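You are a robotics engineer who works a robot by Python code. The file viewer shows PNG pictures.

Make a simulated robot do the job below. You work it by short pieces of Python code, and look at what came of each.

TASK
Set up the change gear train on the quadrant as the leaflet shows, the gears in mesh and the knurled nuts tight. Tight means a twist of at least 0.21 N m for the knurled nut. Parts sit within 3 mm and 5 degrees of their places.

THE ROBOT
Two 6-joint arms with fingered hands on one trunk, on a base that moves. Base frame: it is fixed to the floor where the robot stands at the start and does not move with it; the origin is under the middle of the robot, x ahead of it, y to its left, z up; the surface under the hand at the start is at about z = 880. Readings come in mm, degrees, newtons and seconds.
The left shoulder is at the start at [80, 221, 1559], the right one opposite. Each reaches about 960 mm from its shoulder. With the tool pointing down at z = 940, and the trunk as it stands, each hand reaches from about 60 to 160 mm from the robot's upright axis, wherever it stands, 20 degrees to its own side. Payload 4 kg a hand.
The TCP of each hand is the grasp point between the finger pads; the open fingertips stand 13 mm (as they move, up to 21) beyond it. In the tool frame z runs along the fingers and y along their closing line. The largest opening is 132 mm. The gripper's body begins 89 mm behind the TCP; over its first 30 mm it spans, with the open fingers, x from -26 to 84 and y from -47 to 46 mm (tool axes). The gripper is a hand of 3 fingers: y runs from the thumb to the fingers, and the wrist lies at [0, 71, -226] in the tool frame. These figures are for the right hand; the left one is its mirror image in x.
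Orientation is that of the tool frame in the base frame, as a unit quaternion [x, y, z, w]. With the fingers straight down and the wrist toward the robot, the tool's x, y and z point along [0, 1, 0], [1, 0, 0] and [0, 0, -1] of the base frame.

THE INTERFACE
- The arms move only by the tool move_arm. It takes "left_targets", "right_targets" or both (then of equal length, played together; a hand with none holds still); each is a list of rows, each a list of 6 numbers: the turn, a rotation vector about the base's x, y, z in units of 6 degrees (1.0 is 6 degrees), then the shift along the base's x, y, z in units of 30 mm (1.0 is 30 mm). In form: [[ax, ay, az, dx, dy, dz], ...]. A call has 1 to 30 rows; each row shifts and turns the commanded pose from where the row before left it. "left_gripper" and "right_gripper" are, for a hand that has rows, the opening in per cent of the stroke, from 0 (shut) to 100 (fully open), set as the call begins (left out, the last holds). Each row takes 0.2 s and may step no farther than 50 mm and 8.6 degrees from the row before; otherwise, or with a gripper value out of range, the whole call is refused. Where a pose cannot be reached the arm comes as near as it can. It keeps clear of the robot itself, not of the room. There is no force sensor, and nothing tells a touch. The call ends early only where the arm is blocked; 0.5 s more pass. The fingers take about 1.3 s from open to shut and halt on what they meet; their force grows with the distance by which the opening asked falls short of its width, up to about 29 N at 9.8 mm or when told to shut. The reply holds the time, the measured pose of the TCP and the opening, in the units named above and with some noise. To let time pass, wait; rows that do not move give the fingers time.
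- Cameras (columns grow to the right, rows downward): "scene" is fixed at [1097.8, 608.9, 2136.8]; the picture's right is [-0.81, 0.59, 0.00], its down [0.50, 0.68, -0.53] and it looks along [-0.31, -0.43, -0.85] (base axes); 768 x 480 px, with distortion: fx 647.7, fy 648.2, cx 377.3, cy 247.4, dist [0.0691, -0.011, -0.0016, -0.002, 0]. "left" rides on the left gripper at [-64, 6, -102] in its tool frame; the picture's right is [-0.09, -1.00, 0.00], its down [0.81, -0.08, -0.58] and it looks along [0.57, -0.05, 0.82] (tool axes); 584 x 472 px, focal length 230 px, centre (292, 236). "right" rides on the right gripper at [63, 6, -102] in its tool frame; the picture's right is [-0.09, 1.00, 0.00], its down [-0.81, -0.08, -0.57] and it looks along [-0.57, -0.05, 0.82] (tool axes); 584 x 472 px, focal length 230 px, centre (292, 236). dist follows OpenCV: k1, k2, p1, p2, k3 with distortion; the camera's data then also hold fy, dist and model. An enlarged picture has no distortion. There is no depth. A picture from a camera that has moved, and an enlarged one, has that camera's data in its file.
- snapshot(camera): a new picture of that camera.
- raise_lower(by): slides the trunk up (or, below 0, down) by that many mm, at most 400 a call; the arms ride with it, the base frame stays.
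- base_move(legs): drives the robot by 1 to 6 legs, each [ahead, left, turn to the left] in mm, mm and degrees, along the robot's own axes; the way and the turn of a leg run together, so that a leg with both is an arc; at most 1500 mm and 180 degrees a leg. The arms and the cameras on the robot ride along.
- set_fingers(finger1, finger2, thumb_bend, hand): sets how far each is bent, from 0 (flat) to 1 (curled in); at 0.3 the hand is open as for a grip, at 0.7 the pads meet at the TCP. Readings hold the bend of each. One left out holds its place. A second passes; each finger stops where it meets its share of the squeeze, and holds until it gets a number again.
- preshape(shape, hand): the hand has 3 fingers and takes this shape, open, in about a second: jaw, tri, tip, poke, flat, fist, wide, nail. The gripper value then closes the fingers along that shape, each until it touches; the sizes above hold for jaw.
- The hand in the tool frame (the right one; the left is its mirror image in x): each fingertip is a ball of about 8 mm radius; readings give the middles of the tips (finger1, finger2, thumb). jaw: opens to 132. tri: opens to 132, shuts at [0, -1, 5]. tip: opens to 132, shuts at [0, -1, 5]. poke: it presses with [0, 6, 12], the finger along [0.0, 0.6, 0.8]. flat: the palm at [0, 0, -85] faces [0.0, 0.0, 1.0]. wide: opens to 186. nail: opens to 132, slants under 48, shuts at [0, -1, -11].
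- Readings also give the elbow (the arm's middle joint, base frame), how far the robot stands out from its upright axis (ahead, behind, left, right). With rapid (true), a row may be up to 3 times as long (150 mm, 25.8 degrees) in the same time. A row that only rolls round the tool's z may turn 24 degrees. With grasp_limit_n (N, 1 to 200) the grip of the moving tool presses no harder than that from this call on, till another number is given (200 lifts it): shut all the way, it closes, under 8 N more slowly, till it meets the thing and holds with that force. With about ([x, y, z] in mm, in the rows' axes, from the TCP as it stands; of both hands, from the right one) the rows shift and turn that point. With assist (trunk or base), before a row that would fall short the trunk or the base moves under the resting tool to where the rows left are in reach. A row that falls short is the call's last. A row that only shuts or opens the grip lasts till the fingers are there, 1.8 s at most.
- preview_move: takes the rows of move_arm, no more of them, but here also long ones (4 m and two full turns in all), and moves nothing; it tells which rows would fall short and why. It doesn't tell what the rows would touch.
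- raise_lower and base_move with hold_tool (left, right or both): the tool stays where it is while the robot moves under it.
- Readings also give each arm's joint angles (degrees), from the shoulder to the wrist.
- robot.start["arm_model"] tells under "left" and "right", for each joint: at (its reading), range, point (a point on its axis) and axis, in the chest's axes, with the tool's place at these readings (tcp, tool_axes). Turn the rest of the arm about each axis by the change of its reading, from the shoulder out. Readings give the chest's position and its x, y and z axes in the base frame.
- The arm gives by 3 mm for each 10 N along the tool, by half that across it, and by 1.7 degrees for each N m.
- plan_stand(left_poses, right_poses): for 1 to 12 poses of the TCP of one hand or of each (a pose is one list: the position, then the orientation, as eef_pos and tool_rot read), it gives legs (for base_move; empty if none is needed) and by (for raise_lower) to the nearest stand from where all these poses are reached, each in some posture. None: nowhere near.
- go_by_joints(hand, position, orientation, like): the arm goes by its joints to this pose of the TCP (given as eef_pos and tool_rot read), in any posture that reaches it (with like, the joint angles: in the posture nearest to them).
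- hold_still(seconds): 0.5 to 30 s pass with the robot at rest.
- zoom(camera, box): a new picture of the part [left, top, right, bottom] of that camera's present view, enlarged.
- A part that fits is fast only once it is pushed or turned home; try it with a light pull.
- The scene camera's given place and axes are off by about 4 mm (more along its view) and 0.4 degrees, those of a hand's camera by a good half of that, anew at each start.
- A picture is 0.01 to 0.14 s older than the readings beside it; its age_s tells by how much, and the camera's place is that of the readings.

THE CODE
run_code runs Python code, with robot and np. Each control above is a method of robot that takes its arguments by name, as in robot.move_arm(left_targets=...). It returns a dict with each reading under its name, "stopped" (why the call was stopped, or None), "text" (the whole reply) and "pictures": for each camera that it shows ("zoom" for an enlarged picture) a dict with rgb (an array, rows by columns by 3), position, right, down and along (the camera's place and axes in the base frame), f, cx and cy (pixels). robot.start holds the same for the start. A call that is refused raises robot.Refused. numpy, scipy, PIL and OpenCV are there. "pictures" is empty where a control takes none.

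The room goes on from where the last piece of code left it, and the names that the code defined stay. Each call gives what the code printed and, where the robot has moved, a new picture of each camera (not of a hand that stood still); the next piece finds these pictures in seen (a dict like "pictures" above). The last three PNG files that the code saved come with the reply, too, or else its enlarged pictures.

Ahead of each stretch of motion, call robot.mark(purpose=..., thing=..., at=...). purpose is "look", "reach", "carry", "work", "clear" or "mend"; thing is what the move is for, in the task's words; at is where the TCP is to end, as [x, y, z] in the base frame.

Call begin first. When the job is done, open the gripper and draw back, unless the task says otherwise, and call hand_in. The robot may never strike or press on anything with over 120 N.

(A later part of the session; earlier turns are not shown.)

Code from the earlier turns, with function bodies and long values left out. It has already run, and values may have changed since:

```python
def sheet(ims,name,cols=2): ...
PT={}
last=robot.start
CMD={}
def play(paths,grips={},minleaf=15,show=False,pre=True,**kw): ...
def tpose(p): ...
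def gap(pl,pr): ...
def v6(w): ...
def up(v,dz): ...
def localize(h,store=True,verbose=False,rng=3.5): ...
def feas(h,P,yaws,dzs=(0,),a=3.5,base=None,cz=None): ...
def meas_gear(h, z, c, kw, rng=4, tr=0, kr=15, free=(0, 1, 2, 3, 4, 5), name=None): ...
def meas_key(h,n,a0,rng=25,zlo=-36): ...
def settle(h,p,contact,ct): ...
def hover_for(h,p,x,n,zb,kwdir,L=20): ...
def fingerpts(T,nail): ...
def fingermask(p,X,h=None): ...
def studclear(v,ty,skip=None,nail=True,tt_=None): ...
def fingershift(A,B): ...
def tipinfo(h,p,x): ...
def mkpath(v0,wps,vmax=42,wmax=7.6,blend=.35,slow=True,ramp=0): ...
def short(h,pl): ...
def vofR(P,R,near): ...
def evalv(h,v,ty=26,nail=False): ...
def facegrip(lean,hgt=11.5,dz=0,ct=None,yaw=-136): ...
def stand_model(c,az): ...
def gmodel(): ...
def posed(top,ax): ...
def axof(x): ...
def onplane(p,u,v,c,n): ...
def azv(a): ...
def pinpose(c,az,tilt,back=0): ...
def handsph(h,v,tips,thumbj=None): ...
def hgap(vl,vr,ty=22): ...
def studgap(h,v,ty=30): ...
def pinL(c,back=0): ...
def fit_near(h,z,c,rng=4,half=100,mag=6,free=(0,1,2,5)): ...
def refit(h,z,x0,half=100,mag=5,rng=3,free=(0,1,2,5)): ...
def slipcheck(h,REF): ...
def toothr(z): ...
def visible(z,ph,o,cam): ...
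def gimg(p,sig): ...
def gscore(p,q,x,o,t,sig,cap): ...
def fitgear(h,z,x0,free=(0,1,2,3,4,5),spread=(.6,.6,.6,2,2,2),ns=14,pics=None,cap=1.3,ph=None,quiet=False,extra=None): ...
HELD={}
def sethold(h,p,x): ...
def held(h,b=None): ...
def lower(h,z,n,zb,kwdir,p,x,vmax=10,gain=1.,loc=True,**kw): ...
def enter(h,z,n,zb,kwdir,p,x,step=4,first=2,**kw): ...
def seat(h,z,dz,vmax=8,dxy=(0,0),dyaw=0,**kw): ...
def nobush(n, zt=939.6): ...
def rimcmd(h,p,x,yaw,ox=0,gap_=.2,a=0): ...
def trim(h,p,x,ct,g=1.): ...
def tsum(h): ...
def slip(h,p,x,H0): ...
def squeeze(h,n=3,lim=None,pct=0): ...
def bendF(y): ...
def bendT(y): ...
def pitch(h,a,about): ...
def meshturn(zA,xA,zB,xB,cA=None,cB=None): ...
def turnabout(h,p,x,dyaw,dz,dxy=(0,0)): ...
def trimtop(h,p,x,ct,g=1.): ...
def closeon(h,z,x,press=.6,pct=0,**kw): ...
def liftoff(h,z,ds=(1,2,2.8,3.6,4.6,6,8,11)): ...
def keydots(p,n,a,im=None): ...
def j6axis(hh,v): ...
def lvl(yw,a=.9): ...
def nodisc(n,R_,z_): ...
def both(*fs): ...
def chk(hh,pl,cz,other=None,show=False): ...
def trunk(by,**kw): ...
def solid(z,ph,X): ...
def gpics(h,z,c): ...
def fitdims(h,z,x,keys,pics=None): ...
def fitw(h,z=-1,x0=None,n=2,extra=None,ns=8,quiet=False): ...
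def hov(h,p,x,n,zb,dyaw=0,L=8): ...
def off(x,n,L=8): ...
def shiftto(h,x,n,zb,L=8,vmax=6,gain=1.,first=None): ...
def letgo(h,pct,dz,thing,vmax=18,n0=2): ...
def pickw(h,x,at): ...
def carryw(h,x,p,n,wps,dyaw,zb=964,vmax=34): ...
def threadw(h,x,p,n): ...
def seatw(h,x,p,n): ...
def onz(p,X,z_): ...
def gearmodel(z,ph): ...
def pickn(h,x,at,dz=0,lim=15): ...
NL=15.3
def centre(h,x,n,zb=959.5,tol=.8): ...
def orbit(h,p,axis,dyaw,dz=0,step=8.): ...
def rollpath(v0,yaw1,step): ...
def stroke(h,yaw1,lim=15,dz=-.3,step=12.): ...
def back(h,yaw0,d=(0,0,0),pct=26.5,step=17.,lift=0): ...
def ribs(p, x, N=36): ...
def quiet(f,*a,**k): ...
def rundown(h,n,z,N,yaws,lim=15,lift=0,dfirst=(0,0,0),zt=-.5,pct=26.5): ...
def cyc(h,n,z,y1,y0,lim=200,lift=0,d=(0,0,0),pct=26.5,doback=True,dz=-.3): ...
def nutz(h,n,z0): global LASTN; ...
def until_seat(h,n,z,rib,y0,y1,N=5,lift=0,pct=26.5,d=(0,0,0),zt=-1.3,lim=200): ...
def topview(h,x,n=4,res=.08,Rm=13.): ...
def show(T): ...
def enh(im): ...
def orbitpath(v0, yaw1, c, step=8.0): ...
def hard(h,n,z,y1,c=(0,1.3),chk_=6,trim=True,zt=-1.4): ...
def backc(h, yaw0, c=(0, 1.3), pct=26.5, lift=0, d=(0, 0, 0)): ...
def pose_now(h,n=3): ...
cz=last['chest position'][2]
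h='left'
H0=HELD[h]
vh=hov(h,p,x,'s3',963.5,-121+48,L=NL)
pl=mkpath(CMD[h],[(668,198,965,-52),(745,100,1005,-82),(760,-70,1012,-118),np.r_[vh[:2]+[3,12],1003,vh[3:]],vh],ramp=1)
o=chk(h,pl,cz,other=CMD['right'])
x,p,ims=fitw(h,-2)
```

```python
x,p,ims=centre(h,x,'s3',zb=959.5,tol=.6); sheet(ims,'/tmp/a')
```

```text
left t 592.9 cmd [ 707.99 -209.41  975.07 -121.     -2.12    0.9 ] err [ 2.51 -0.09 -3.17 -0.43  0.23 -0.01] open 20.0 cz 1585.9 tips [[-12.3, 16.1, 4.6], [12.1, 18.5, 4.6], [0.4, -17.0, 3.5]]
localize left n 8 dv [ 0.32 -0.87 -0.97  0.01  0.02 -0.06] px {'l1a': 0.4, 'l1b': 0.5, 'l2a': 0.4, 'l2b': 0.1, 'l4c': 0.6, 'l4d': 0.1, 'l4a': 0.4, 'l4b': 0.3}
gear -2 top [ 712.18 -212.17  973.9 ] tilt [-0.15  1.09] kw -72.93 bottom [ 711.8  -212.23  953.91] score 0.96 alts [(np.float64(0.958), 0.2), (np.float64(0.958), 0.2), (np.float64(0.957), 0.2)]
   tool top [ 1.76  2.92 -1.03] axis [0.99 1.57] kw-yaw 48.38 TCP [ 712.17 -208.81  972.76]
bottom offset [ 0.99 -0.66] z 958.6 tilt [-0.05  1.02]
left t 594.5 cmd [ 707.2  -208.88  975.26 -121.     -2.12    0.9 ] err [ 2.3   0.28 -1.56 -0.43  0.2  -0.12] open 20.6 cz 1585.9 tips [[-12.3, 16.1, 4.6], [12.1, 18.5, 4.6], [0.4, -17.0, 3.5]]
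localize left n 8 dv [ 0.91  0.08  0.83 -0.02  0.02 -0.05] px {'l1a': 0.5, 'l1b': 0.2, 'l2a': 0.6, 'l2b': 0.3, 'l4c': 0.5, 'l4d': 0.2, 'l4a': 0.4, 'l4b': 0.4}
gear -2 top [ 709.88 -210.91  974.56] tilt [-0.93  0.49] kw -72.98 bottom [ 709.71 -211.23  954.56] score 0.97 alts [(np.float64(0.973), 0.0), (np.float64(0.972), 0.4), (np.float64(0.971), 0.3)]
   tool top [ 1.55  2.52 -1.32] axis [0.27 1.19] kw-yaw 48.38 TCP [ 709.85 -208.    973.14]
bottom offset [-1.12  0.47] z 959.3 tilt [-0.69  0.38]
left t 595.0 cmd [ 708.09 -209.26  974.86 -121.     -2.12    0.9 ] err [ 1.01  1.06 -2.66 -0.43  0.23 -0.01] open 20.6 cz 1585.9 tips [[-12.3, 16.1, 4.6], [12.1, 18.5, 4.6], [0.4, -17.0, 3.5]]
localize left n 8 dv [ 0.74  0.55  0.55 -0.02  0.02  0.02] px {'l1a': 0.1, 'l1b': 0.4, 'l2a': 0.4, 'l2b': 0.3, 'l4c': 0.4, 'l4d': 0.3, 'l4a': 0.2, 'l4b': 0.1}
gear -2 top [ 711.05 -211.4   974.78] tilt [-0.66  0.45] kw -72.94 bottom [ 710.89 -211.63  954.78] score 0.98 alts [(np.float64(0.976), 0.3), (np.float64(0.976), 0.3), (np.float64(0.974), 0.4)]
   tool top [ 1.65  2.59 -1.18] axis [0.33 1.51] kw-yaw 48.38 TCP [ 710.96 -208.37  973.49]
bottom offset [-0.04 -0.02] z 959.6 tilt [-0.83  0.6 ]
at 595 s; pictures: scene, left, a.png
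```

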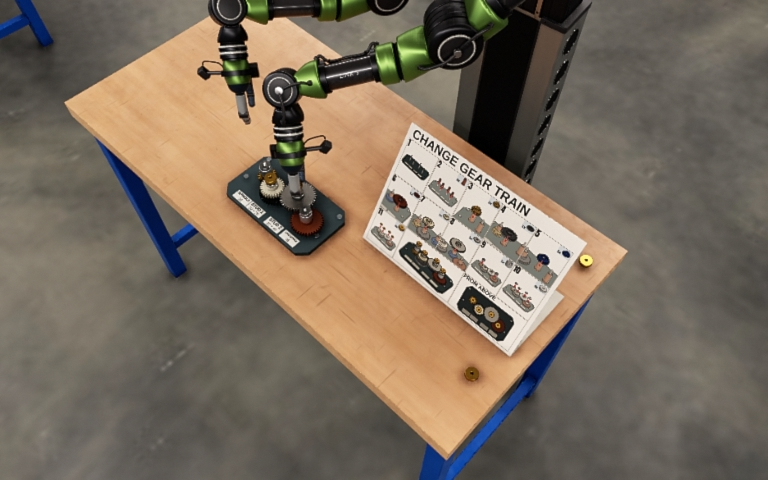

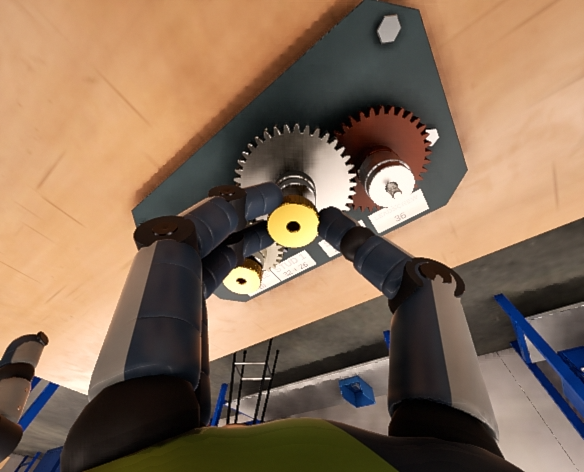

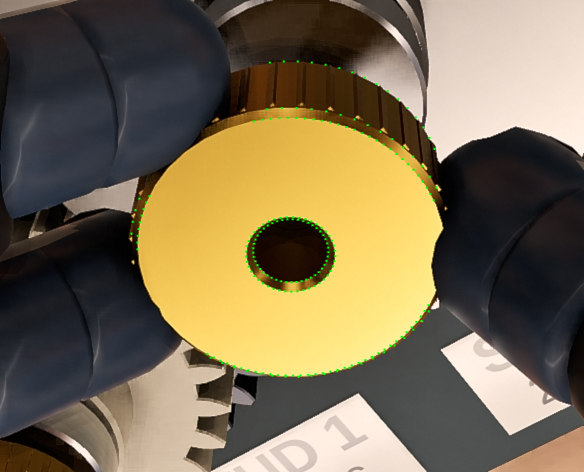

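```python
v0=CMD[h].copy()
r=play({h:np.array([up(v0,-d) for d in (1.5,3.5,5.5)])},pre=False); localize(h); x,p,ims=fitw(h,-2); b=off(x,'s3',NL); sethold(h,p,x)
if b[2]<956:
    v0=CMD[h].copy(); d=x[2]-964.3
    r=play({h:np.array([up(v0,-d*f) for f in (.5,1)])},pre=False); localize(h); x,p,ims=fitw(h,-2); b=off(x,'s3',NL); sethold(h,p,x); tipinfo(h,p,x)
sheet(ims,'/tmp/a')
```

```text
left t 595.9 cmd [ 708.09 -209.26  969.36 -121.     -2.12    0.9 ] err [ 2.91  0.66 -0.56 -0.43  0.2  -0.12] open 20.7 cz 1585.3 tips [[-12.3, 16.1, 4.6], [12.1, 18.5, 4.6], [0.4, -17.0, 3.5]]
localize left n 8 dv [ 0.12  0.23 -0.42 -0.01  0.    0.01] px {'l1a': 0.4, 'l1b': 0.5, 'l2a': 0.3, 'l2b': 0.1, 'l4c': 0.5, 'l4d': 0.1, 'l4a': 0.0, 'l4b': 0.1}
gear -2 top [ 712.73 -211.66  970.59] tilt [-0.72  1.81] kw -72.90 bottom [ 712.1  -211.91  950.6 ] score 0.97 alts [(np.float64(0.971), 0.0), (np.float64(0.97), 0.3), (np.float64(0.969), 0.6)]
   tool top [ 1.85  2.49 -1.21] axis [1.5  0.67] kw-yaw 48.38 TCP [ 712.43 -208.62  969.27]
bottom offset [ 1.36 -0.27] z 955.3 tilt [-0.67  1.76]
left t 596.8 cmd [ 708.09 -209.26  963.06 -121.     -2.12    0.9 ] err [ 3.01  0.36  0.44 -0.47  0.19 -0.12] open 21.0 cz 1584.3 tips [[-12.3, 16.1, 4.6], [12.1, 18.5, 4.6], [0.4, -17.0, 3.5]]
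localize left n 6 dv [ 1.71  0.78  0.29 -0.04  0.02 -0.02] px {'l1a': 0.4, 'l1b': 0.1, 'l2a': 0.3, 'l2b': 0.1, 'l4c': 0.1, 'l4b': 0.4}
gear -2 top [ 711.21 -211.64  966.15] tilt [0.4  0.14] kw -73.04 bottom [ 711.16 -211.5   946.15] score 0.96 alts [(np.float64(0.965), 0.0), (np.float64(0.965), 0.0), (np.float64(0.965), 0.1)]
   tool top [ 1.56  2.85 -2.02] axis [0.63 2.56] kw-yaw 48.38 TCP [ 711.33 -208.47  964.  ]
bottom offset [0.28 0.03] z 950.9 tilt [0.41 0.14]
tips below top [6.2 5.8 6.4] radius [19.3 19.1 19.6]
at 597 s; pictures: scene, left, a.png
```

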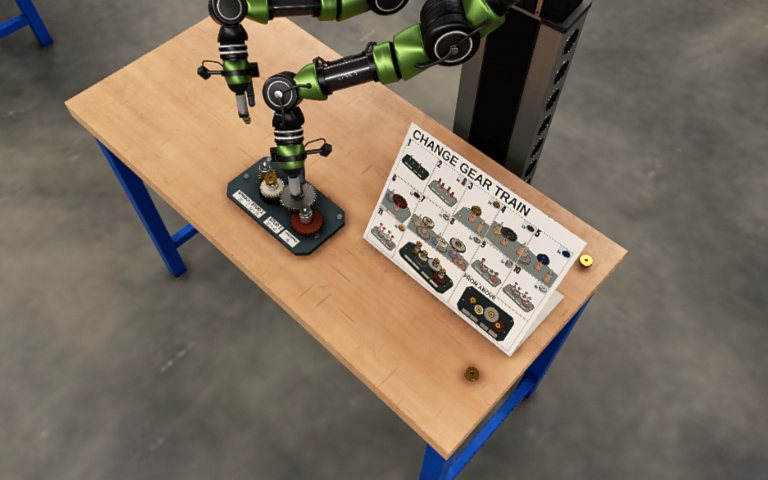

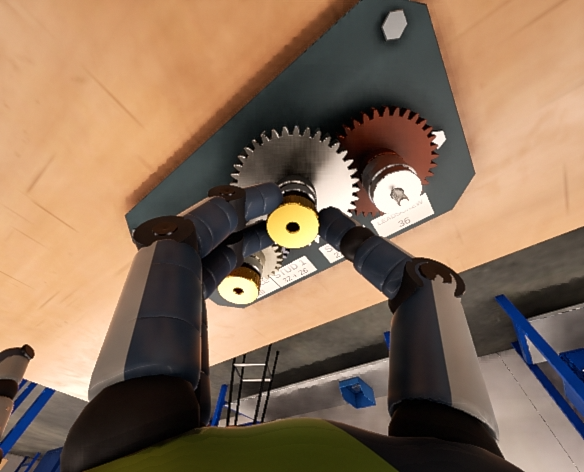

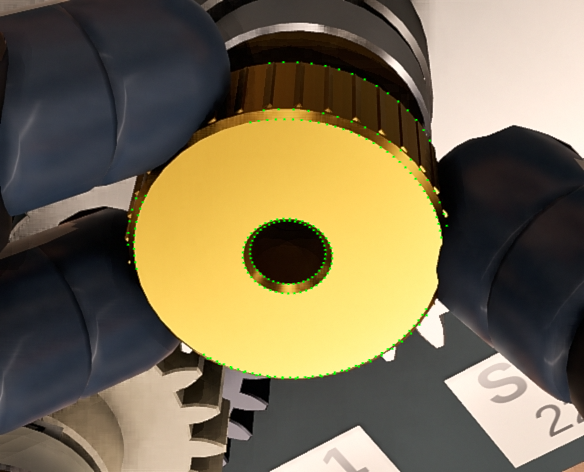

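```python
pl=orbit(h,p,PT['s3'],-71,dz=-.2); o=chk(h,pl,cz,other=CMD['right']); print([(a[0],a[1],a[2]) for a in o]); print([studclear(v,18,skip='s3',nail=False) for v in pl[::3]])
robot.mark(purpose='work',thing='knurled nut',at=[float(a) for a in pl[-1][:3]])
r=play({h:pl}); x,p,ims=nutz(h,'s3',966.); x2,p,ims=fitw(h,-2); off(x2,'s3',NL); sheet(ims,'/tmp/a')
```

```text
[(34, 76, 81), (38, 67, 87), (42, 61, 94), (45, 54, 101), (48, 49, 108), (50, 45, 115), (41, 41, 123), (31, 38, 125), (20, 36, 124), (13, 35, 123)]
[{'s1': 64.4, 's2': 29.1, 's4': 17.0}, {'s1': 73.7, 's2': 34.3, 's4': 23.7}, {'s1': 79.8, 's2': 36.0, 's4': 32.1}, {'s1': 81.4, 's2': 26.9, 's4': 30.8}]
left t 599.3 cmd [ 710.72 -211.75  962.86 -192.      0.16    2.3 ] err [ 2.58  1.55  1.14 -0.34 -0.06 -0.6 ] open 21.2 cz 1585.0 tips [[-12.3, 16.1, 4.6], [12.1, 18.5, 4.6], [0.4, -17.0, 3.5]]
NUT s3 top 966.00 on-axis 966.34 off [ 0.01 -0.23] tool [ 1.54  2.69 -2.15] TCP-CMD [3.06 0.91 0.9 ] dyaw -0.20 ribs 0.8 q6.2
gear -2 top [ 710.87 -211.9   965.78] tilt [-0.19  0.4 ] kw -143.82 bottom [ 710.73 -211.96  945.78] score 0.91 alts [(np.float64(0.912), 0.1), (np.float64(0.911), 0.2), (np.float64(0.911), 0.2)]
   tool top [ 1.65  2.68 -1.93] axis [0.   1.48] kw-yaw -311.62 TCP [ 713.78 -210.84  963.76]
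bottom offset [-0.12 -0.37] z 950.5 tilt [-0.16  0.4 ]
at 599 s; pictures: scene, left, a.png
```

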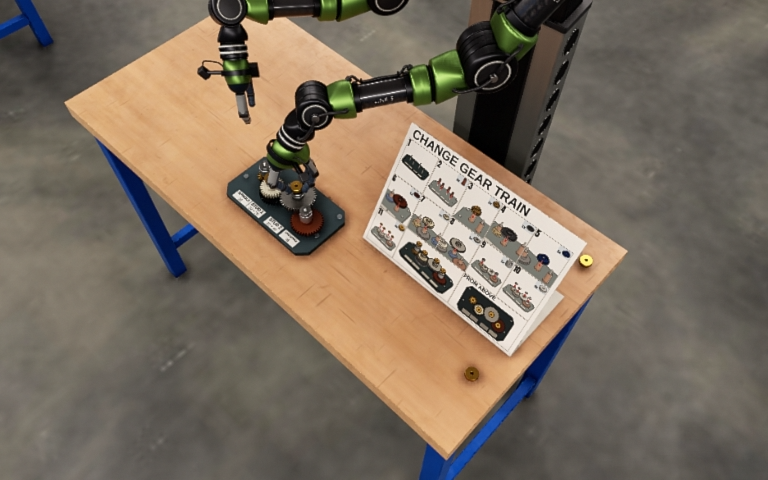

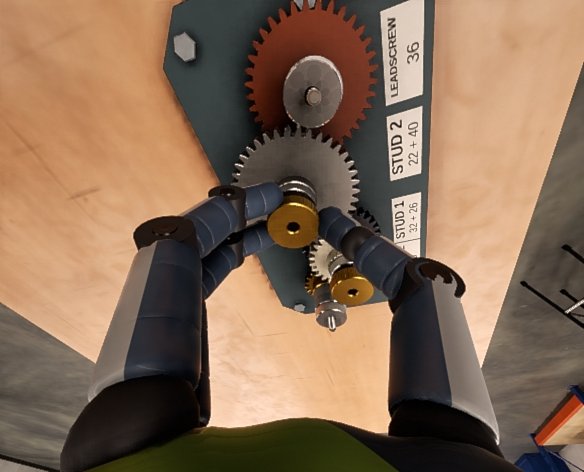

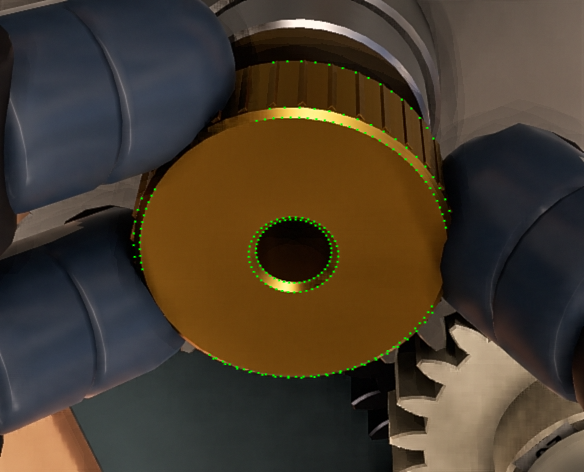

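```python
feas('right',[*(PT['s3'][:2]+[2.5,-.7]),963],list(range(-30,-60,-4))+list(range(-140,-165,-4)),dzs=(0,20,35),a=0)
feas('right',[*(PT['s2'][:2]+[2.5,-.7]),960],list(range(-35,-60,-4))+list(range(-146,-165,-4)),dzs=(0,),a=0)
feas('left',[659.4,342.2,895],range(-40,-100,-5),dzs=(0,35,70),a=0)
v0=CMD['left'].copy()
pl=np.r_[[v0]*2,mkpath(v0,[np.r_[v0[:2],993,-190,0,0],(735,-170,1008,-168),(765,-70,1012,-127),(750,100,1005,-84),(715,270,985,-72),(662,341,965,-76),(657,341.5,932,-77)])]
o=chk('left',pl,cz); print(len(pl),[(a[0],a[1]) for a in o])
print([studclear(v,25,nail=False) for v in pl[1:6]])
```

```text
z+0  -30:m0/l137 -34:m1/l136 -38:m3/l135 -42:m4/l135 -46:m6/l135 -50:m8/l135 -54:m10/l135 -58:m12/l135 -140:m19/l167 -144:m14/l166 -148:m8/l162 -152:m2/l158 -156:m-3/l154 -160:m-6/l150 -164:m0/l146
z+20  -30:m-3/l143 -34:m-1/l142 -38:m0/l141 -42:m1/l141 -46:m3/l140 -50:m5/l141 -54:m7/l141 -58:m10/l142 -140:m18/l171 -144:m13/l170 -148:m7/l166 -152:m2/l162 -156:m-3/l158 -160:m-6/l154 -164:m-1/l150
z+35  -30:m-5/l147 -34:m-3/l146 -38:m-1/l145 -42:m0/l145 -46:m1/l145 -50:m3/l145 -54:m5/l146 -58:m8/l147 -140:m17/l174 -144:m12/l173 -148:m7/l169 -152:m1/l166 -156:m-3/l162 -160:m-6/l158 -164:m-1/l154
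z+0  -35:m0/l199 -39:m1/l198 -43:m3/l197 -47:m5/l197 -51:m6/l197 -55:m8/l197 -59:m10/l197 -146:m22/l214 -150:m17/l210 -154:m11/l206 -158:m5/l202 -162:m0/l199
z+0  -40:-- -45:-- -50:-- -55:-- -60:-- -65:-- -70:-- -75:m20/l54 -80:m26/l39 -85:m31/l29 -90:m34/l21 -95:m37/l16
z+35  -40:-- -45:-- -50:m14/l85 -55:m24/l71 -60:m29/l58 -65:m33/l49 -70:m37/l41 -75:m40/l34 -80:m43/l28 -85:m45/l23 -90:m47/l18 -95:m50/l15
z+70  -40:m22/l79 -45:m23/l70 -50:m25/l61 -55:m27/l54 -60:m29/l47 -65:m31/l42 -70:m33/l37 -75:m36/l34 -80:m39/l30 -85:m41/l26 -90:m44/l23 -95:m47/l21
25 [(13, 35), (13, 35), (15, 40), (23, 43), (30, 44), (37, 45), (43, 46), (49, 48), (47, 49), (44, 51), (41, 54), (38, 54), (35, 54), (32, 54), (29, 54), (27, 56), (25, 58), (24, 58), (25, 56), (27, 57), (29, 59), (32, 52), (35, 40), (40, 32), (43, 30)]
[{'s1': 81.0, 's2': 26.2, 's3': 7.3, 's4': 34.1}, {'s1': 87.0, 's2': 34.1, 's3': 24.0, 's4': 44.6}, {'s1': 103.6, 's2': 53.5, 's3': 30.0, 's4': 45.6}, {'s1': 112.8, 's2': 67.6, 's3': 33.7, 's4': 41.2}, {'s1': 123.6, 's2': 75.3, 's3': 40.9, 's4': 39.3}]
at 599 s; pictures: none, as the robot has not moved
```

```python
t3=PT['s3'][:2]+[2.5,-.7]
pr=np.r_[[CMD['right']]*9,mkpath(CMD['right'],[(712,-300,1003,-80),np.r_[t3+[0,-6],1000,-50],np.r_[t3,980,-43]])]
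print(len(pr),gap(pl,pr),[o[0] for o in chk('right',pr,cz)][9:])
robot.mark(purpose='reach',thing='knurled nut',at=[*map(float,t3),980.])
r=play({'left':pl,'right':pr},{'left':26})
h='right'; x,p,ims=nutz(h,'s3',966.)
xl,p_l,il=fitgear('left',-2,np.r_[659.4,342.2,895.3,0,0,0],free=(0,1,2),spread=(3,3,1,0,0,0),ns=12)
sheet(ims+il,'/tmp/a')
```

```text
21 [123, 123, 128, 143, 158, 165, 172, 181, 190, 188, 178, 171, 168, 169, 172, 178, 193, 213, 225, 249, 284, 318, 349, 359, 360] [24, 22, 19, 17, 15, 13, 10, 8, 6, 4, 3, 3]
left t 606.5 cmd [657.  341.5 932.  -77.    0.    0. ] err [ 4.7   0.3  -2.3  -0.14  0.1   0.13] open 35.4 cz 1584.7 tips [[-12.6, 25.0, 4.8], [12.2, 25.3, 5.3], [0.5, -26.2, 3.8]]
right t 606.5 cmd [ 713.39 -212.26  980.    -43.      0.      0.  ] err [-4.29  0.96  2.1   0.54  0.1   0.05] open 36.5 cz 1584.7 tips [[12.1, 24.7, 5.4], [-12.2, 25.2, 6.1], [-0.3, -26.6, 4.3]]
NUT s3 top 965.62 on-axis 966.03 off [-0.15 -0.17] tool [ 0.01  0.62 16.47] TCP-CMD [-3.11  0.89  2.1 ] dyaw 0.50 ribs 0.8 q5.5
gear -2 top [659.73 342.03 894.66] tilt [0. 0.] kw 0.00 bottom [659.73 342.03 874.66] score 0.94 alts [(np.float64(0.943), 0.0), (np.float64(0.943), 0.0), (np.float64(0.943), 0.0)]
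   tool top [-2.28 -0.91 34.89] axis [-0.06 -0.11] kw-yaw 77.11 TCP [662.21 341.59 929.54]
at 607 s; pictures: scene, right, left, a.png
```

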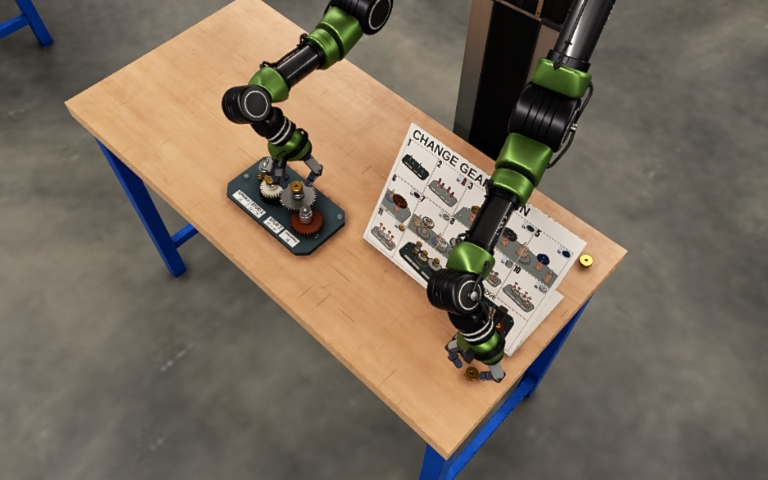

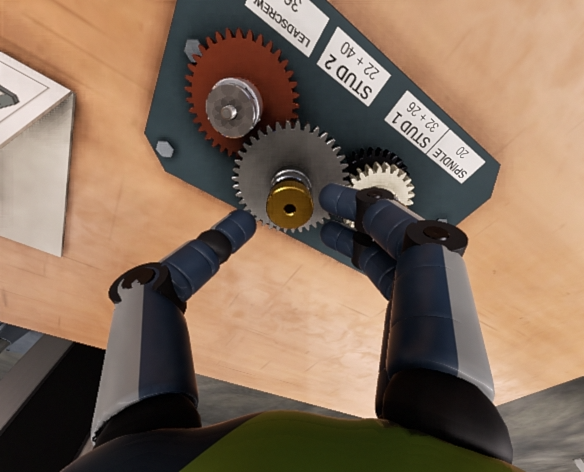

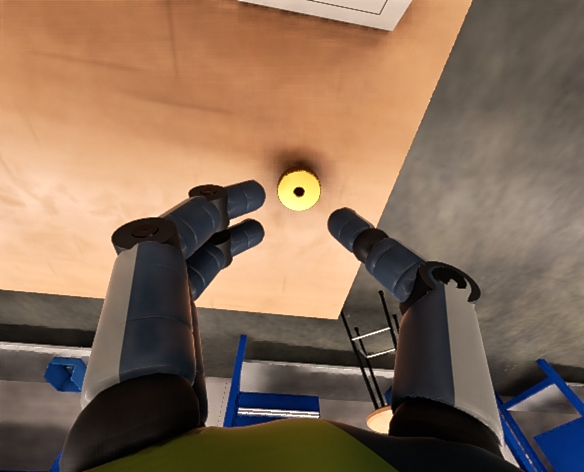

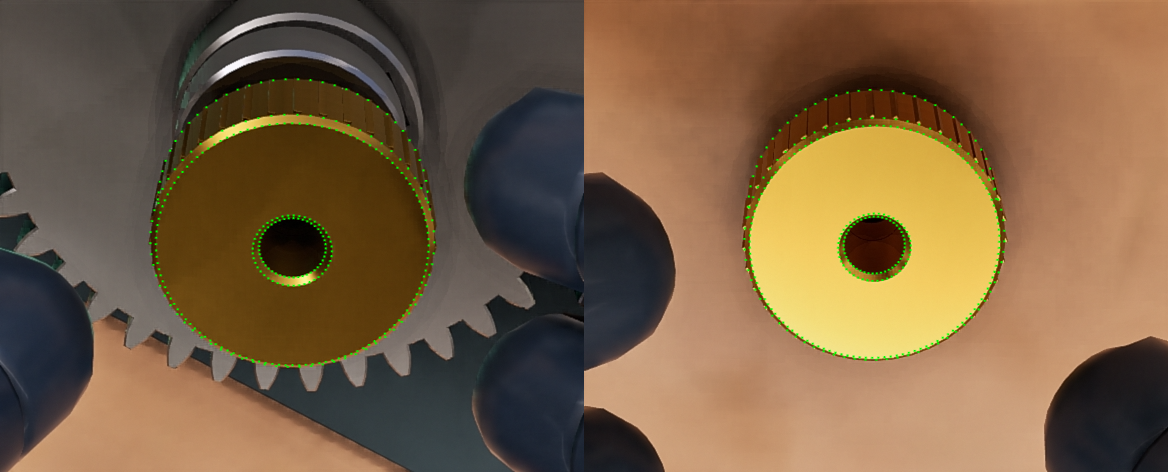

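```python
v1=CMD[h]+[.3,-.3,-16.9,0,0,0]
print([studclear(np.r_[v1[:3]+[-3,1,2],y,0,0],25.5,skip='s3',nail=False) for y in (-43,-60,-80,-105,-148)])
robot.mark(purpose='reach',thing='knurled nut',at=[float(a) for a in v1[:3]])
quiet(play,{h:mkpath(CMD[h],[v1],vmax=9,slow=False)},pre=False)
x,p,ims=nutz(h,'s3',966.); tipinfo(h,p,x)
robot.mark(purpose='work',thing='knurled nut',at=[float(a) for a in v1[:3]])
x,p,ims,df=rundown(h,'s3',x[2],3,(-43,-148)); sheet(ims,'/tmp/a')
```

```text
[{'s1': 54.4, 's2': 7.5, 's4': 31.7}, {'s1': 50.6, 's2': 10.0, 's4': 24.3}, {'s1': 52.8, 's2': 7.6, 's4': 17.1}, {'s1': 51.2, 's2': 15.6, 's4': 13.1}, {'s1': 70.2, 's2': 35.4, 's4': 23.2}]
NUT s3 top 965.55 on-axis 965.94 off [-0.18 -0.16] tool [ 0.12  1.64 -0.25] TCP-CMD [-4.27  1.86  2.2 ] dyaw 0.52 ribs 1.0 q5.8
tips below top [5.9 6.7 4.8] radius [26.  26.6 28.3]
NUT s3 top 965.69 on-axis 965.71 off [0.04 0.04] tool [-0.37  0.71 -0.9 ] TCP-CMD [-1.96  1.11  1.98] dyaw 0.59 ribs 7.3 q5.8
NUT s3 top 965.31 on-axis 965.51 off [-0.08 -0.09] tool [ 0.08  0.57 -0.04] TCP-CMD [-3.36  1.24  2.47] dyaw 0.41 ribs 8.4 q5.4
   stroke 0 t 614.8 drop 0.37 next trim [0 0 0]
NUT s3 top 965.49 on-axis 965.39 off [ 0.07 -0.04] tool [ 0.24  0.66 -0.91] TCP-CMD [-2.31  1.53  2.08] dyaw 0.37 ribs 4.2 q6.5
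NUT s3 top 965.43 on-axis 965.31 off [ 0.11 -0.  ] tool [-0.57  0.83  0.3 ] TCP-CMD [-2.92  1.98  3.24] dyaw 0.41 ribs 4.9 q6.7
   stroke 1 t 621.9 drop 0.09 next trim [-0.06 -0.46 -0.53]
NUT s3 top 965.05 on-axis 965.00 off [0.11 0.02] tool [-1.1  1.  -0.3] TCP-CMD [-1.26  0.64  2.54] dyaw 0.53 ribs 1.6 q5.9
NUT s3 top 964.71 on-axis 965.04 off [-0.16 -0.14] tool [-0.83  0.66 -0.88] TCP-CMD [-2.83  2.39  2.17] dyaw 0.42 ribs 1.9 q6.1
   stroke 2 t 629.2 drop 0.42 next trim [-0.45 -0.2   0.36]
at 629 s; pictures: scene, right, a.png
```

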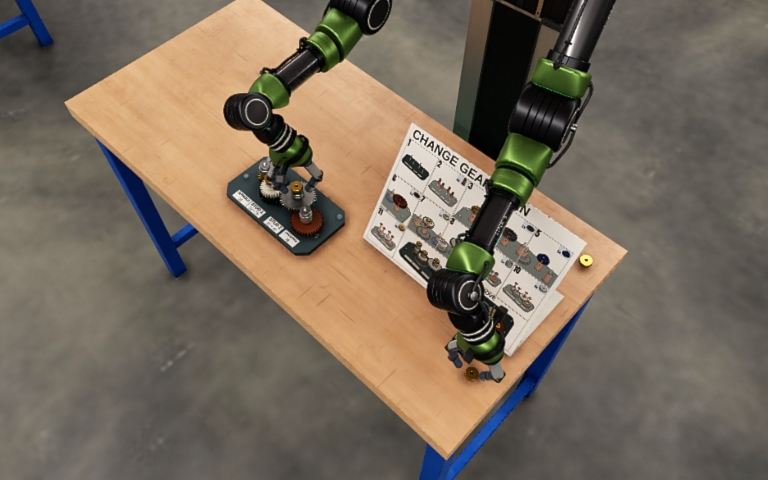

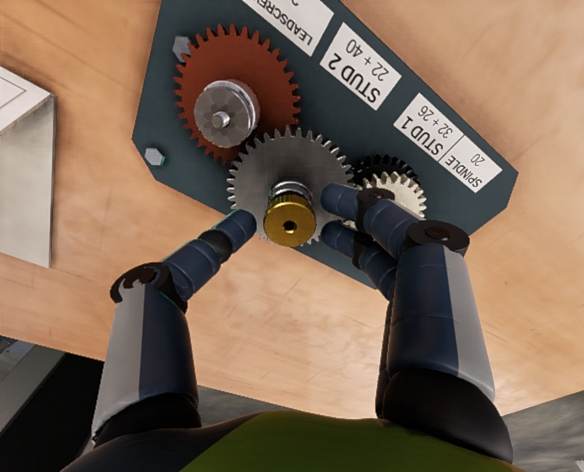

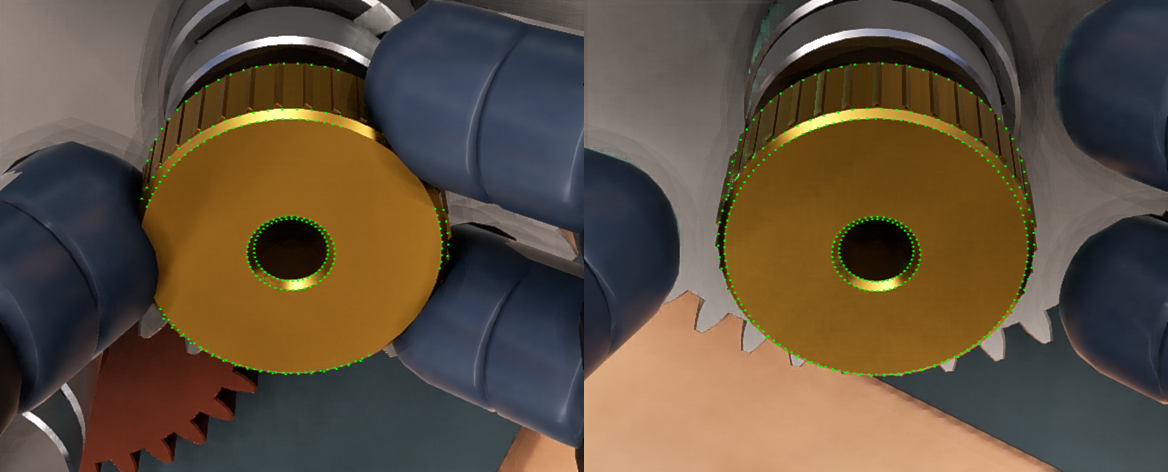

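```python
print(CMD,last['time_s'],df)
h='right'; x,p,ims=nutz(h,'s3',965.0); print(last[h+'_opening'],tpose(p)[0]); sheet(ims,'/tmp/a')
```

```text
{'left': array([657. , 341.5, 932. , -77. ,   0. ,   0. ]), 'right': array([ 713.63, -213.02,  961.67,  -43.  ,    0.  ,    0.  ])} 629.2 [-0.45 -0.2   0.36]
NUT s3 top 964.74 on-axis 965.05 off [-0.15 -0.13] tool [-0.82  0.66 -0.91] TCP-CMD [-2.82  2.39  2.17] dyaw 0.42 ribs 2.1 q6.0
36.4 [ 710.81 -210.64  963.84]
at 629 s; pictures: a.png
```

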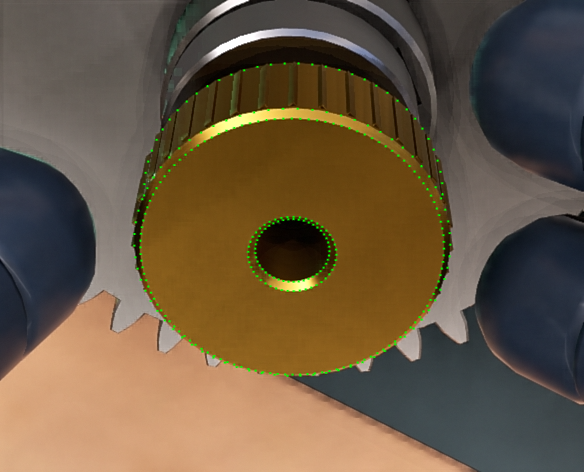

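```python
robot.mark(purpose='work',thing='knurled nut',at=[*map(float,PT['s3'][:2]),962.])
x,p,ims,df=rundown(h,'s3',x[2],8,(-43,-148),dfirst=(-.3,-.3,0)); sheet(ims,'/tmp/a')
```

```text
NUT s3 top 964.80 on-axis 965.04 off [0.04 0.19] tool [-0.65  0.28 -1.41] TCP-CMD [-2.1   1.27  2.03] dyaw 0.78 ribs 8.3 q5.9
NUT s3 top 964.57 on-axis 964.82 off [-0.09 -0.14] tool [-0.13  0.16 -1.49] TCP-CMD [-2.56  1.83  1.72] dyaw 0.46 ribs 8.9 q6.5
   stroke 0 t 636.2 drop 0.21 next trim [-0.17  0.06  0.69]
NUT s3 top 964.76 on-axis 964.52 off [ 0.12 -0.11] tool [-0.04 -0.23 -2.49] TCP-CMD [-2.48  1.49  1.21] dyaw 0.70 ribs 3.4 q6.0
NUT s3 top 964.43 on-axis 964.50 off [-0.   -0.07] tool [0.25 1.   0.08] TCP-CMD [-3.18  2.13  2.75] dyaw 0.73 ribs 3.7 q5.5
   stroke 1 t 643.5 drop 0.26 next trim [0 0 0]
NUT s3 top 964.57 on-axis 964.51 off [0.23 0.07] tool [ 0.15  0.7  -0.94] TCP-CMD [-1.53  2.29  2.18] dyaw 0.86 ribs 2.1 q6.6
NUT s3 top 964.46 on-axis 964.18 off [0.15 0.09] tool [ 0.81 -0.26 -1.67] TCP-CMD [-2.49  1.03  1.33] dyaw 0.48 ribs 2.3 q5.3
   stroke 2 t 650.0 drop 0.21 next trim [-0.04  0.08  0.59]
NUT s3 top 963.91 on-axis 963.83 off [ 0.06 -0.03] tool [ 0.28 -0.42 -1.61] TCP-CMD [-2.7   1.69  1.14] dyaw 0.61 ribs 8.9 q5.9
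NUT s3 top 963.75 on-axis 963.70 off [-0.01  0.06] tool [-0.09 -0.2   0.61] TCP-CMD [-2.03  1.62  2.61] dyaw 0.55 ribs 9.6 q5.7
   stroke 3 t 656.9 drop 0.56 next trim [ 0.09  0.02 -0.69]
NUT s3 top 963.72 on-axis 963.72 off [-0.02 -0.01] tool [-0.22 -0.5  -0.59] TCP-CMD [-2.55  1.17  1.68] dyaw 0.71 ribs 0.3 q6.6
NUT s3 top 963.37 on-axis 963.43 off [-0.04  0.  ] tool [ 0.43  0.39 -0.07] TCP-CMD [-2.93  1.55  2.55] dyaw 0.77 ribs 1.2 q6.2
   stroke 4 t 663.7 drop 0.31 next trim [0 0 0]
NUT s3 top 963.24 on-axis 963.49 off [0.02 0.18] tool [ 0.07  0.21 -1.01] TCP-CMD [-2.16  1.97  1.77] dyaw 0.72 ribs 6.6 q5.6
NUT s3 top 963.46 on-axis 963.42 off [ 0.13 -0.12] tool [ 0.84 -0.05 -0.52] TCP-CMD [-2.7   0.83  2.48] dyaw 0.87 ribs 7.5 q6.2
   stroke 5 t 670.5 drop -0.03 next trim [0 0 0]
NUT s3 top 963.24 on-axis 963.26 off [0.04 0.03] tool [ 0.19 -0.15 -1.25] TCP-CMD [-2.5   1.73  1.83] dyaw 0.67 ribs 4.5 q6.9
NUT s3 top 962.75 on-axis 962.90 off [-0.09 -0.04] tool [-0.54 -0.43 -1.4 ] TCP-CMD [-1.72  1.67  1.19] dyaw 0.86 ribs 4.3 q6.1
   stroke 6 t 677.7 drop 0.58 next trim [-0.14 -0.06  0.6 ]
NUT s3 top 962.91 on-axis 963.37 off [0.   0.33] tool [-0.6  -0.57 -1.44] TCP-CMD [-2.48  1.13  1.61] dyaw 0.64 ribs 0.4 q6.0
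NUT s3 top 962.54 on-axis 962.70 off [-0.04 -0.1 ] tool [ 0.81  0.34 -0.83] TCP-CMD [-3.03  1.21  1.25] dyaw 0.53 ribs 1.2 q6.8
   stroke 7 t 685.1 drop 0.21 next trim [0.29 0.35 0.26]
at 685 s; pictures: scene, a.png
```

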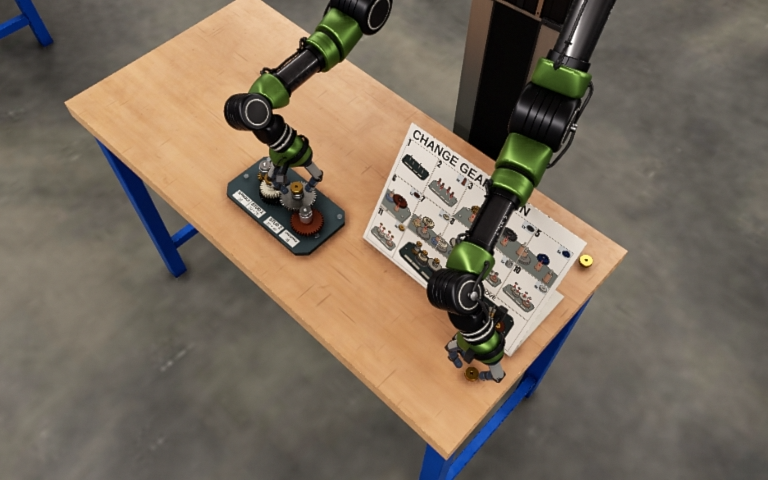

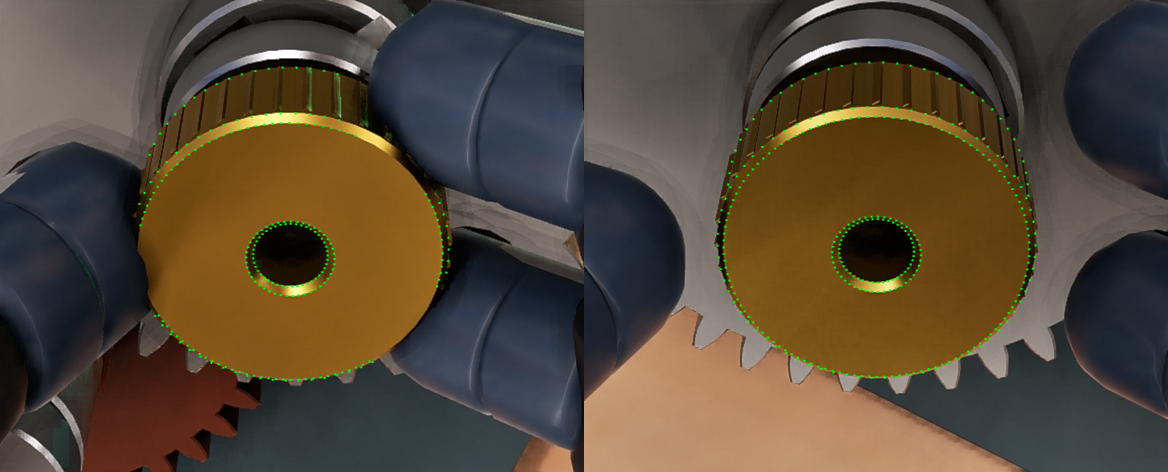

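```python
x,p,ims,df=rundown(h,'s3',x[2],1,(-43,-148),dfirst=df)
x,p,ims,fol=hard(h,'s3',x[2],-148); sheet(ims,'/tmp/a')
```

```text
NUT s3 top 962.52 on-axis 962.64 off [0.04 0.1 ] tool [ 0.54 -0.27 -0.76] TCP-CMD [-2.66  2.08  1.6 ] dyaw 0.76 ribs 3.0 q6.1
NUT s3 top 962.26 on-axis 962.35 off [-0.05 -0.02] tool [0.57 0.07 0.35] TCP-CMD [-2.95  0.92  2.19] dyaw 0.71 ribs 3.2 q6.3
   stroke 0 t 691.8 drop 0.33 next trim [ 0.29  0.02 -0.48]
NUT s3 top 962.27 on-axis 962.35 off [-0.05 -0.02] tool [0.57 0.07 0.34] TCP-CMD [-2.95  0.92  2.19] dyaw 0.71 ribs 3.2 q6.4
trim [-0.38  1.02 -1.35]
end: open 20.6 [[12.4, 17.0, 5.0], [-13.0, 16.3, 5.3], [-0.4, -17.9, 2.9]]
NUT s3 top 962.36 on-axis 962.32 off [0.21 0.1 ] tool [-0.1   1.45 -2.22] TCP-CMD [-2.66  1.31  1.07] dyaw 0.63 ribs 4.3 q6.3
NUT s3 top 962.19 on-axis 962.24 off [0.04 0.06] tool [-0.09  1.58 -2.24] TCP-CMD [-2.73  1.33  0.88] dyaw 0.95 ribs 8.8 q6.5
nut followed 5.5 of 6
at 698 s; pictures: scene, right, a.png
```

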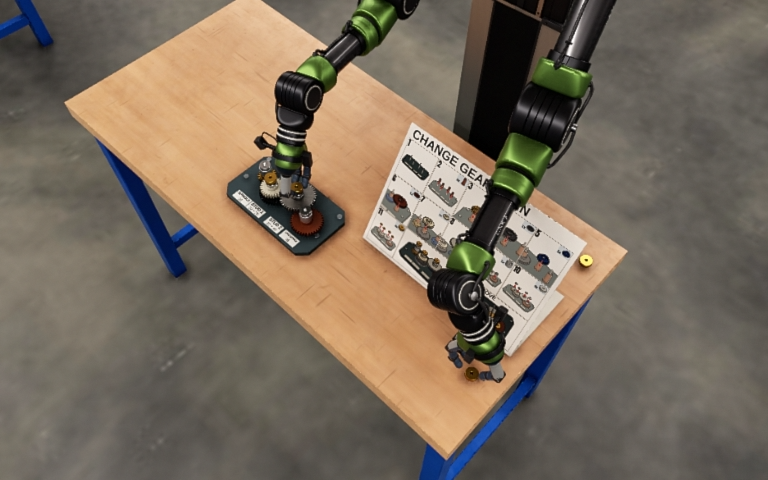

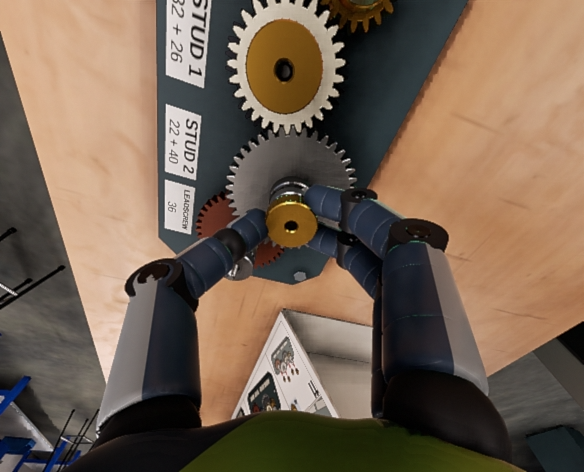

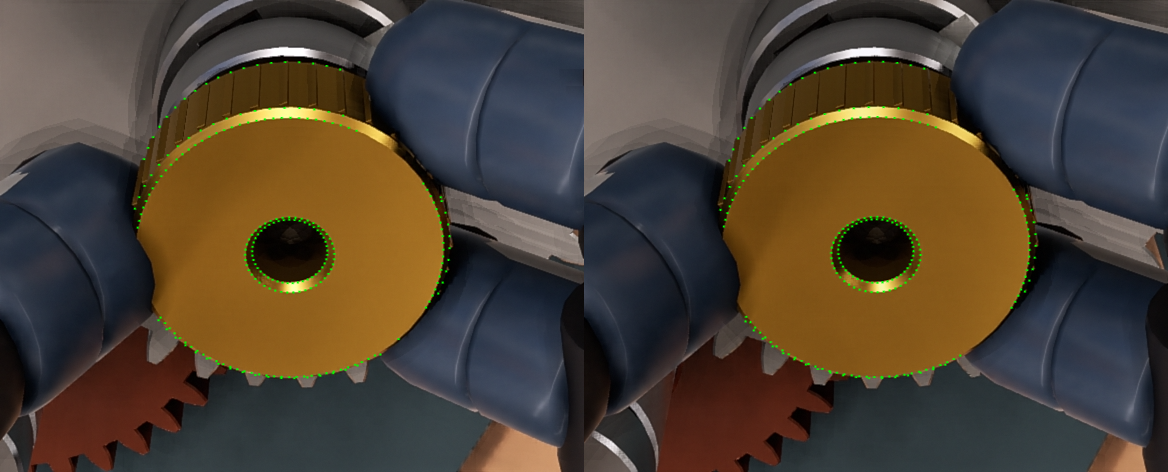

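```python
quiet(backc,h,-43)
x,p,ims,fol=hard(h,'s3',962.15,-148,zt=-1.0); tipinfo(h,p,x); sheet(ims,'/tmp/a')
```

```text
NUT s3 top 962.26 on-axis 962.19 off [0.05 0.01] tool [-1.05  0.07 -1.56] TCP-CMD [-1.38  1.13  1.63] dyaw 0.79 ribs 9.9 q6.0
trim [-1.34  0.03  0.36]
end: open 21.0 [[11.4, 16.7, 4.3], [-12.9, 14.8, 4.2], [0.3, -18.2, 2.8]]
NUT s3 top 962.05 on-axis 962.21 off [0.02 0.13] tool [ 0.48  1.59 -1.26] TCP-CMD [-1.78  1.86  1.36] dyaw 1.11 ribs 2.5 q6.2
NUT s3 top 962.13 on-axis 962.01 off [0.19 0.01] tool [ 0.63  1.49 -1.44] TCP-CMD [-1.71  1.83  1.27] dyaw 1.06 ribs 7.4 q6.4
nut followed 5.2 of 6
tips below top [5.7 5.5 4.1] radius [18.6 19.  19.7]
at 707 s; pictures: scene, a.png
```

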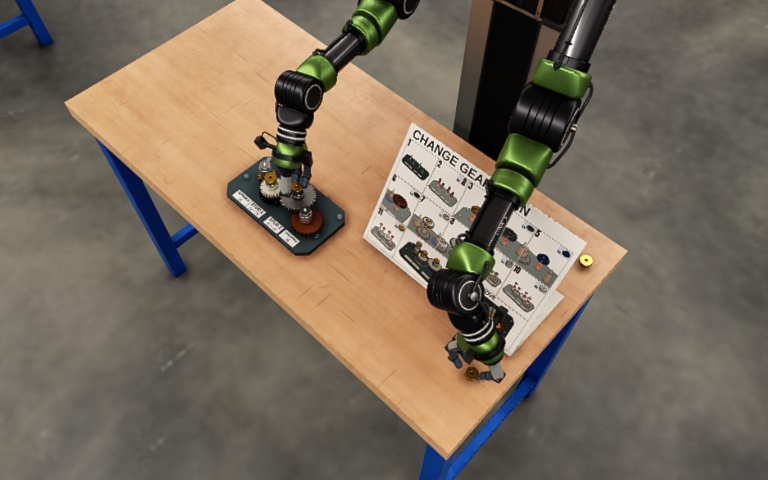

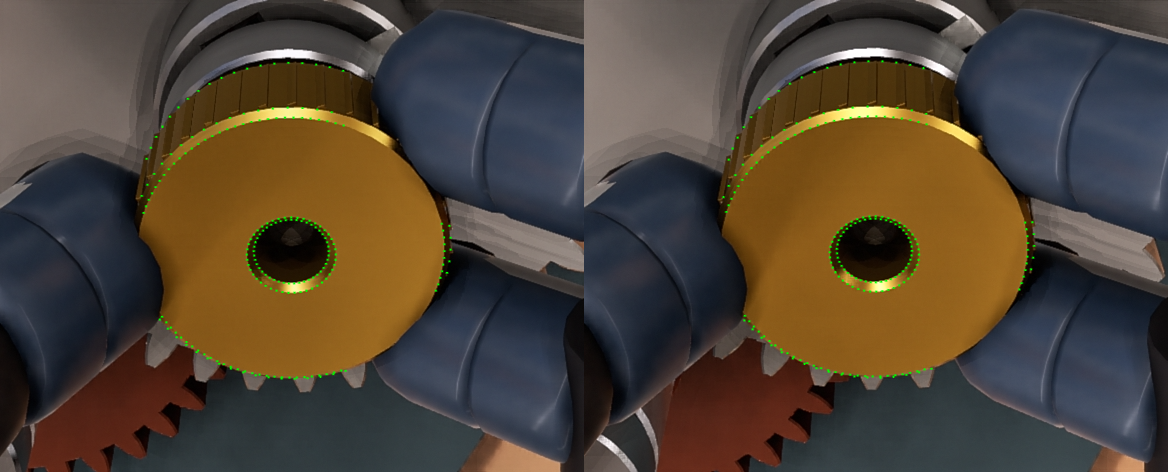

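```python
quiet(backc,h,-78)
x,p,ims,fol=hard(h,'s3',962.0,-146,zt=-1.2); tipinfo(h,p,x); sheet(ims,'/tmp/a')
```

```text
NUT s3 top 961.94 on-axis 962.10 off [-0.1   0.02] tool [-0.83  0.18 -0.93] TCP-CMD [-0.77  0.27  1.59] dyaw 1.06 ribs 9.3 q6.4
trim [-0.76  0.7  -0.17]
end: open 18.7 [[11.7, 19.0, 5.1], [-12.2, 9.6, 3.0], [0.0, -16.5, 2.6]]
NUT s3 top 961.71 on-axis 962.05 off [-0.06  0.21] tool [ 5.15  1.07 -1.21] TCP-CMD [-4.61  4.39  1.27] dyaw 1.55 ribs 6.2 q6.7
NUT s3 top 961.72 on-axis 961.97 off [-0.05  0.14] tool [ 5.31  1.05 -1.09] TCP-CMD [-4.33  4.79  1.38] dyaw 1.77 ribs 6.3 q7.2
nut followed -0.1 of 6
tips below top [6.3 4.2 3.9] radius [19.1 19.5 18.3]
at 715 s; pictures: scene, right, a.png
```

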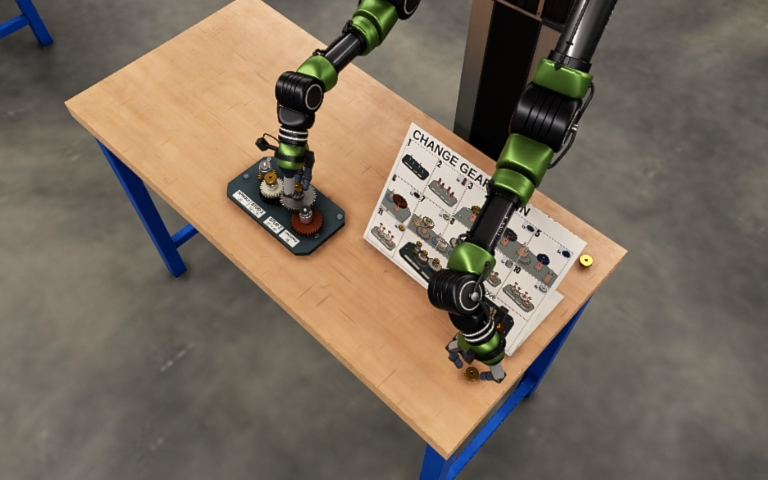

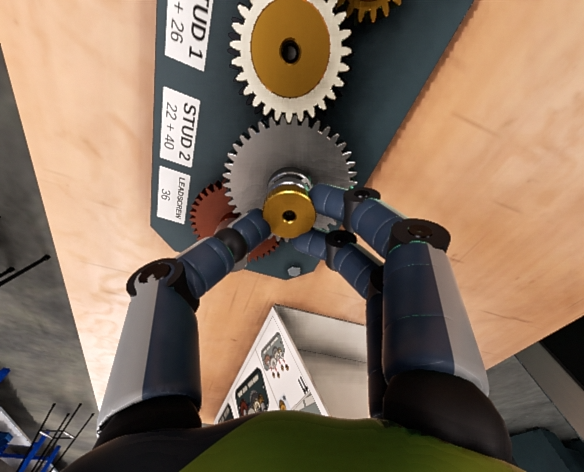

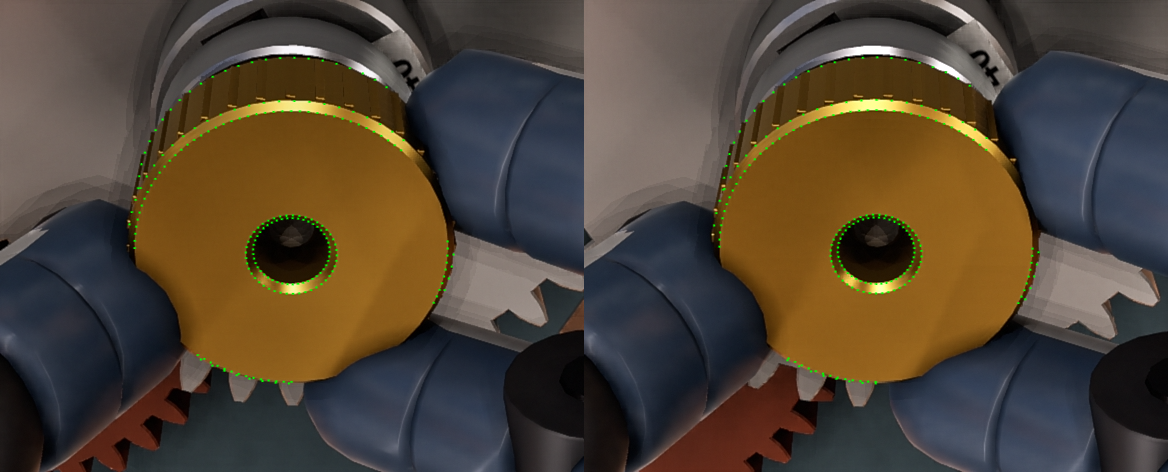

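```python
a,sa=pose_now(h); ja=np.array(last[h+'_joint angles'])
robot.mark(purpose='clear',thing='knurled nut',at=[float(v) for v in CMD[h][:3]])
r=play({h:np.array([CMD[h]])},{h:26.5},pre=False)
b,sb=pose_now(h); jb=np.array(last[h+'_joint angles']); print('spring',(a-b).round(2),'twist %.2f'%((a-b)[3]/1.7),'joints',ja-jb)
x,p,ims=nutz(h,'s3',962.); sheet(ims,'/tmp/a')
```

```text
right t 716.7 cmd [ 712.91 -211.29  959.25 -146.      0.      0.  ] err [-4.31  1.49  0.95  1.08 -0.26  0.  ] open 33.0 cz 1585.6 tips [[11.7, 25.7, 5.7], [-12.8, 25.7, 7.2], [-0.7, -26.4, 4.7]]
spring [-1.21  4.9  -0.77  0.63  0.13  0.15] twist 0.37 joints [-0.2  0.2  0.  -0.4  0.6 -0.1 -0.5]
NUT s3 top 961.86 on-axis 961.91 off [0.03 0.05] tool [ 0.74 -0.86 -0.44] TCP-CMD [-3.12 -0.11  2.16] dyaw 1.14 ribs 8.0 q6.8
at 717 s; pictures: scene, right, a.png
```

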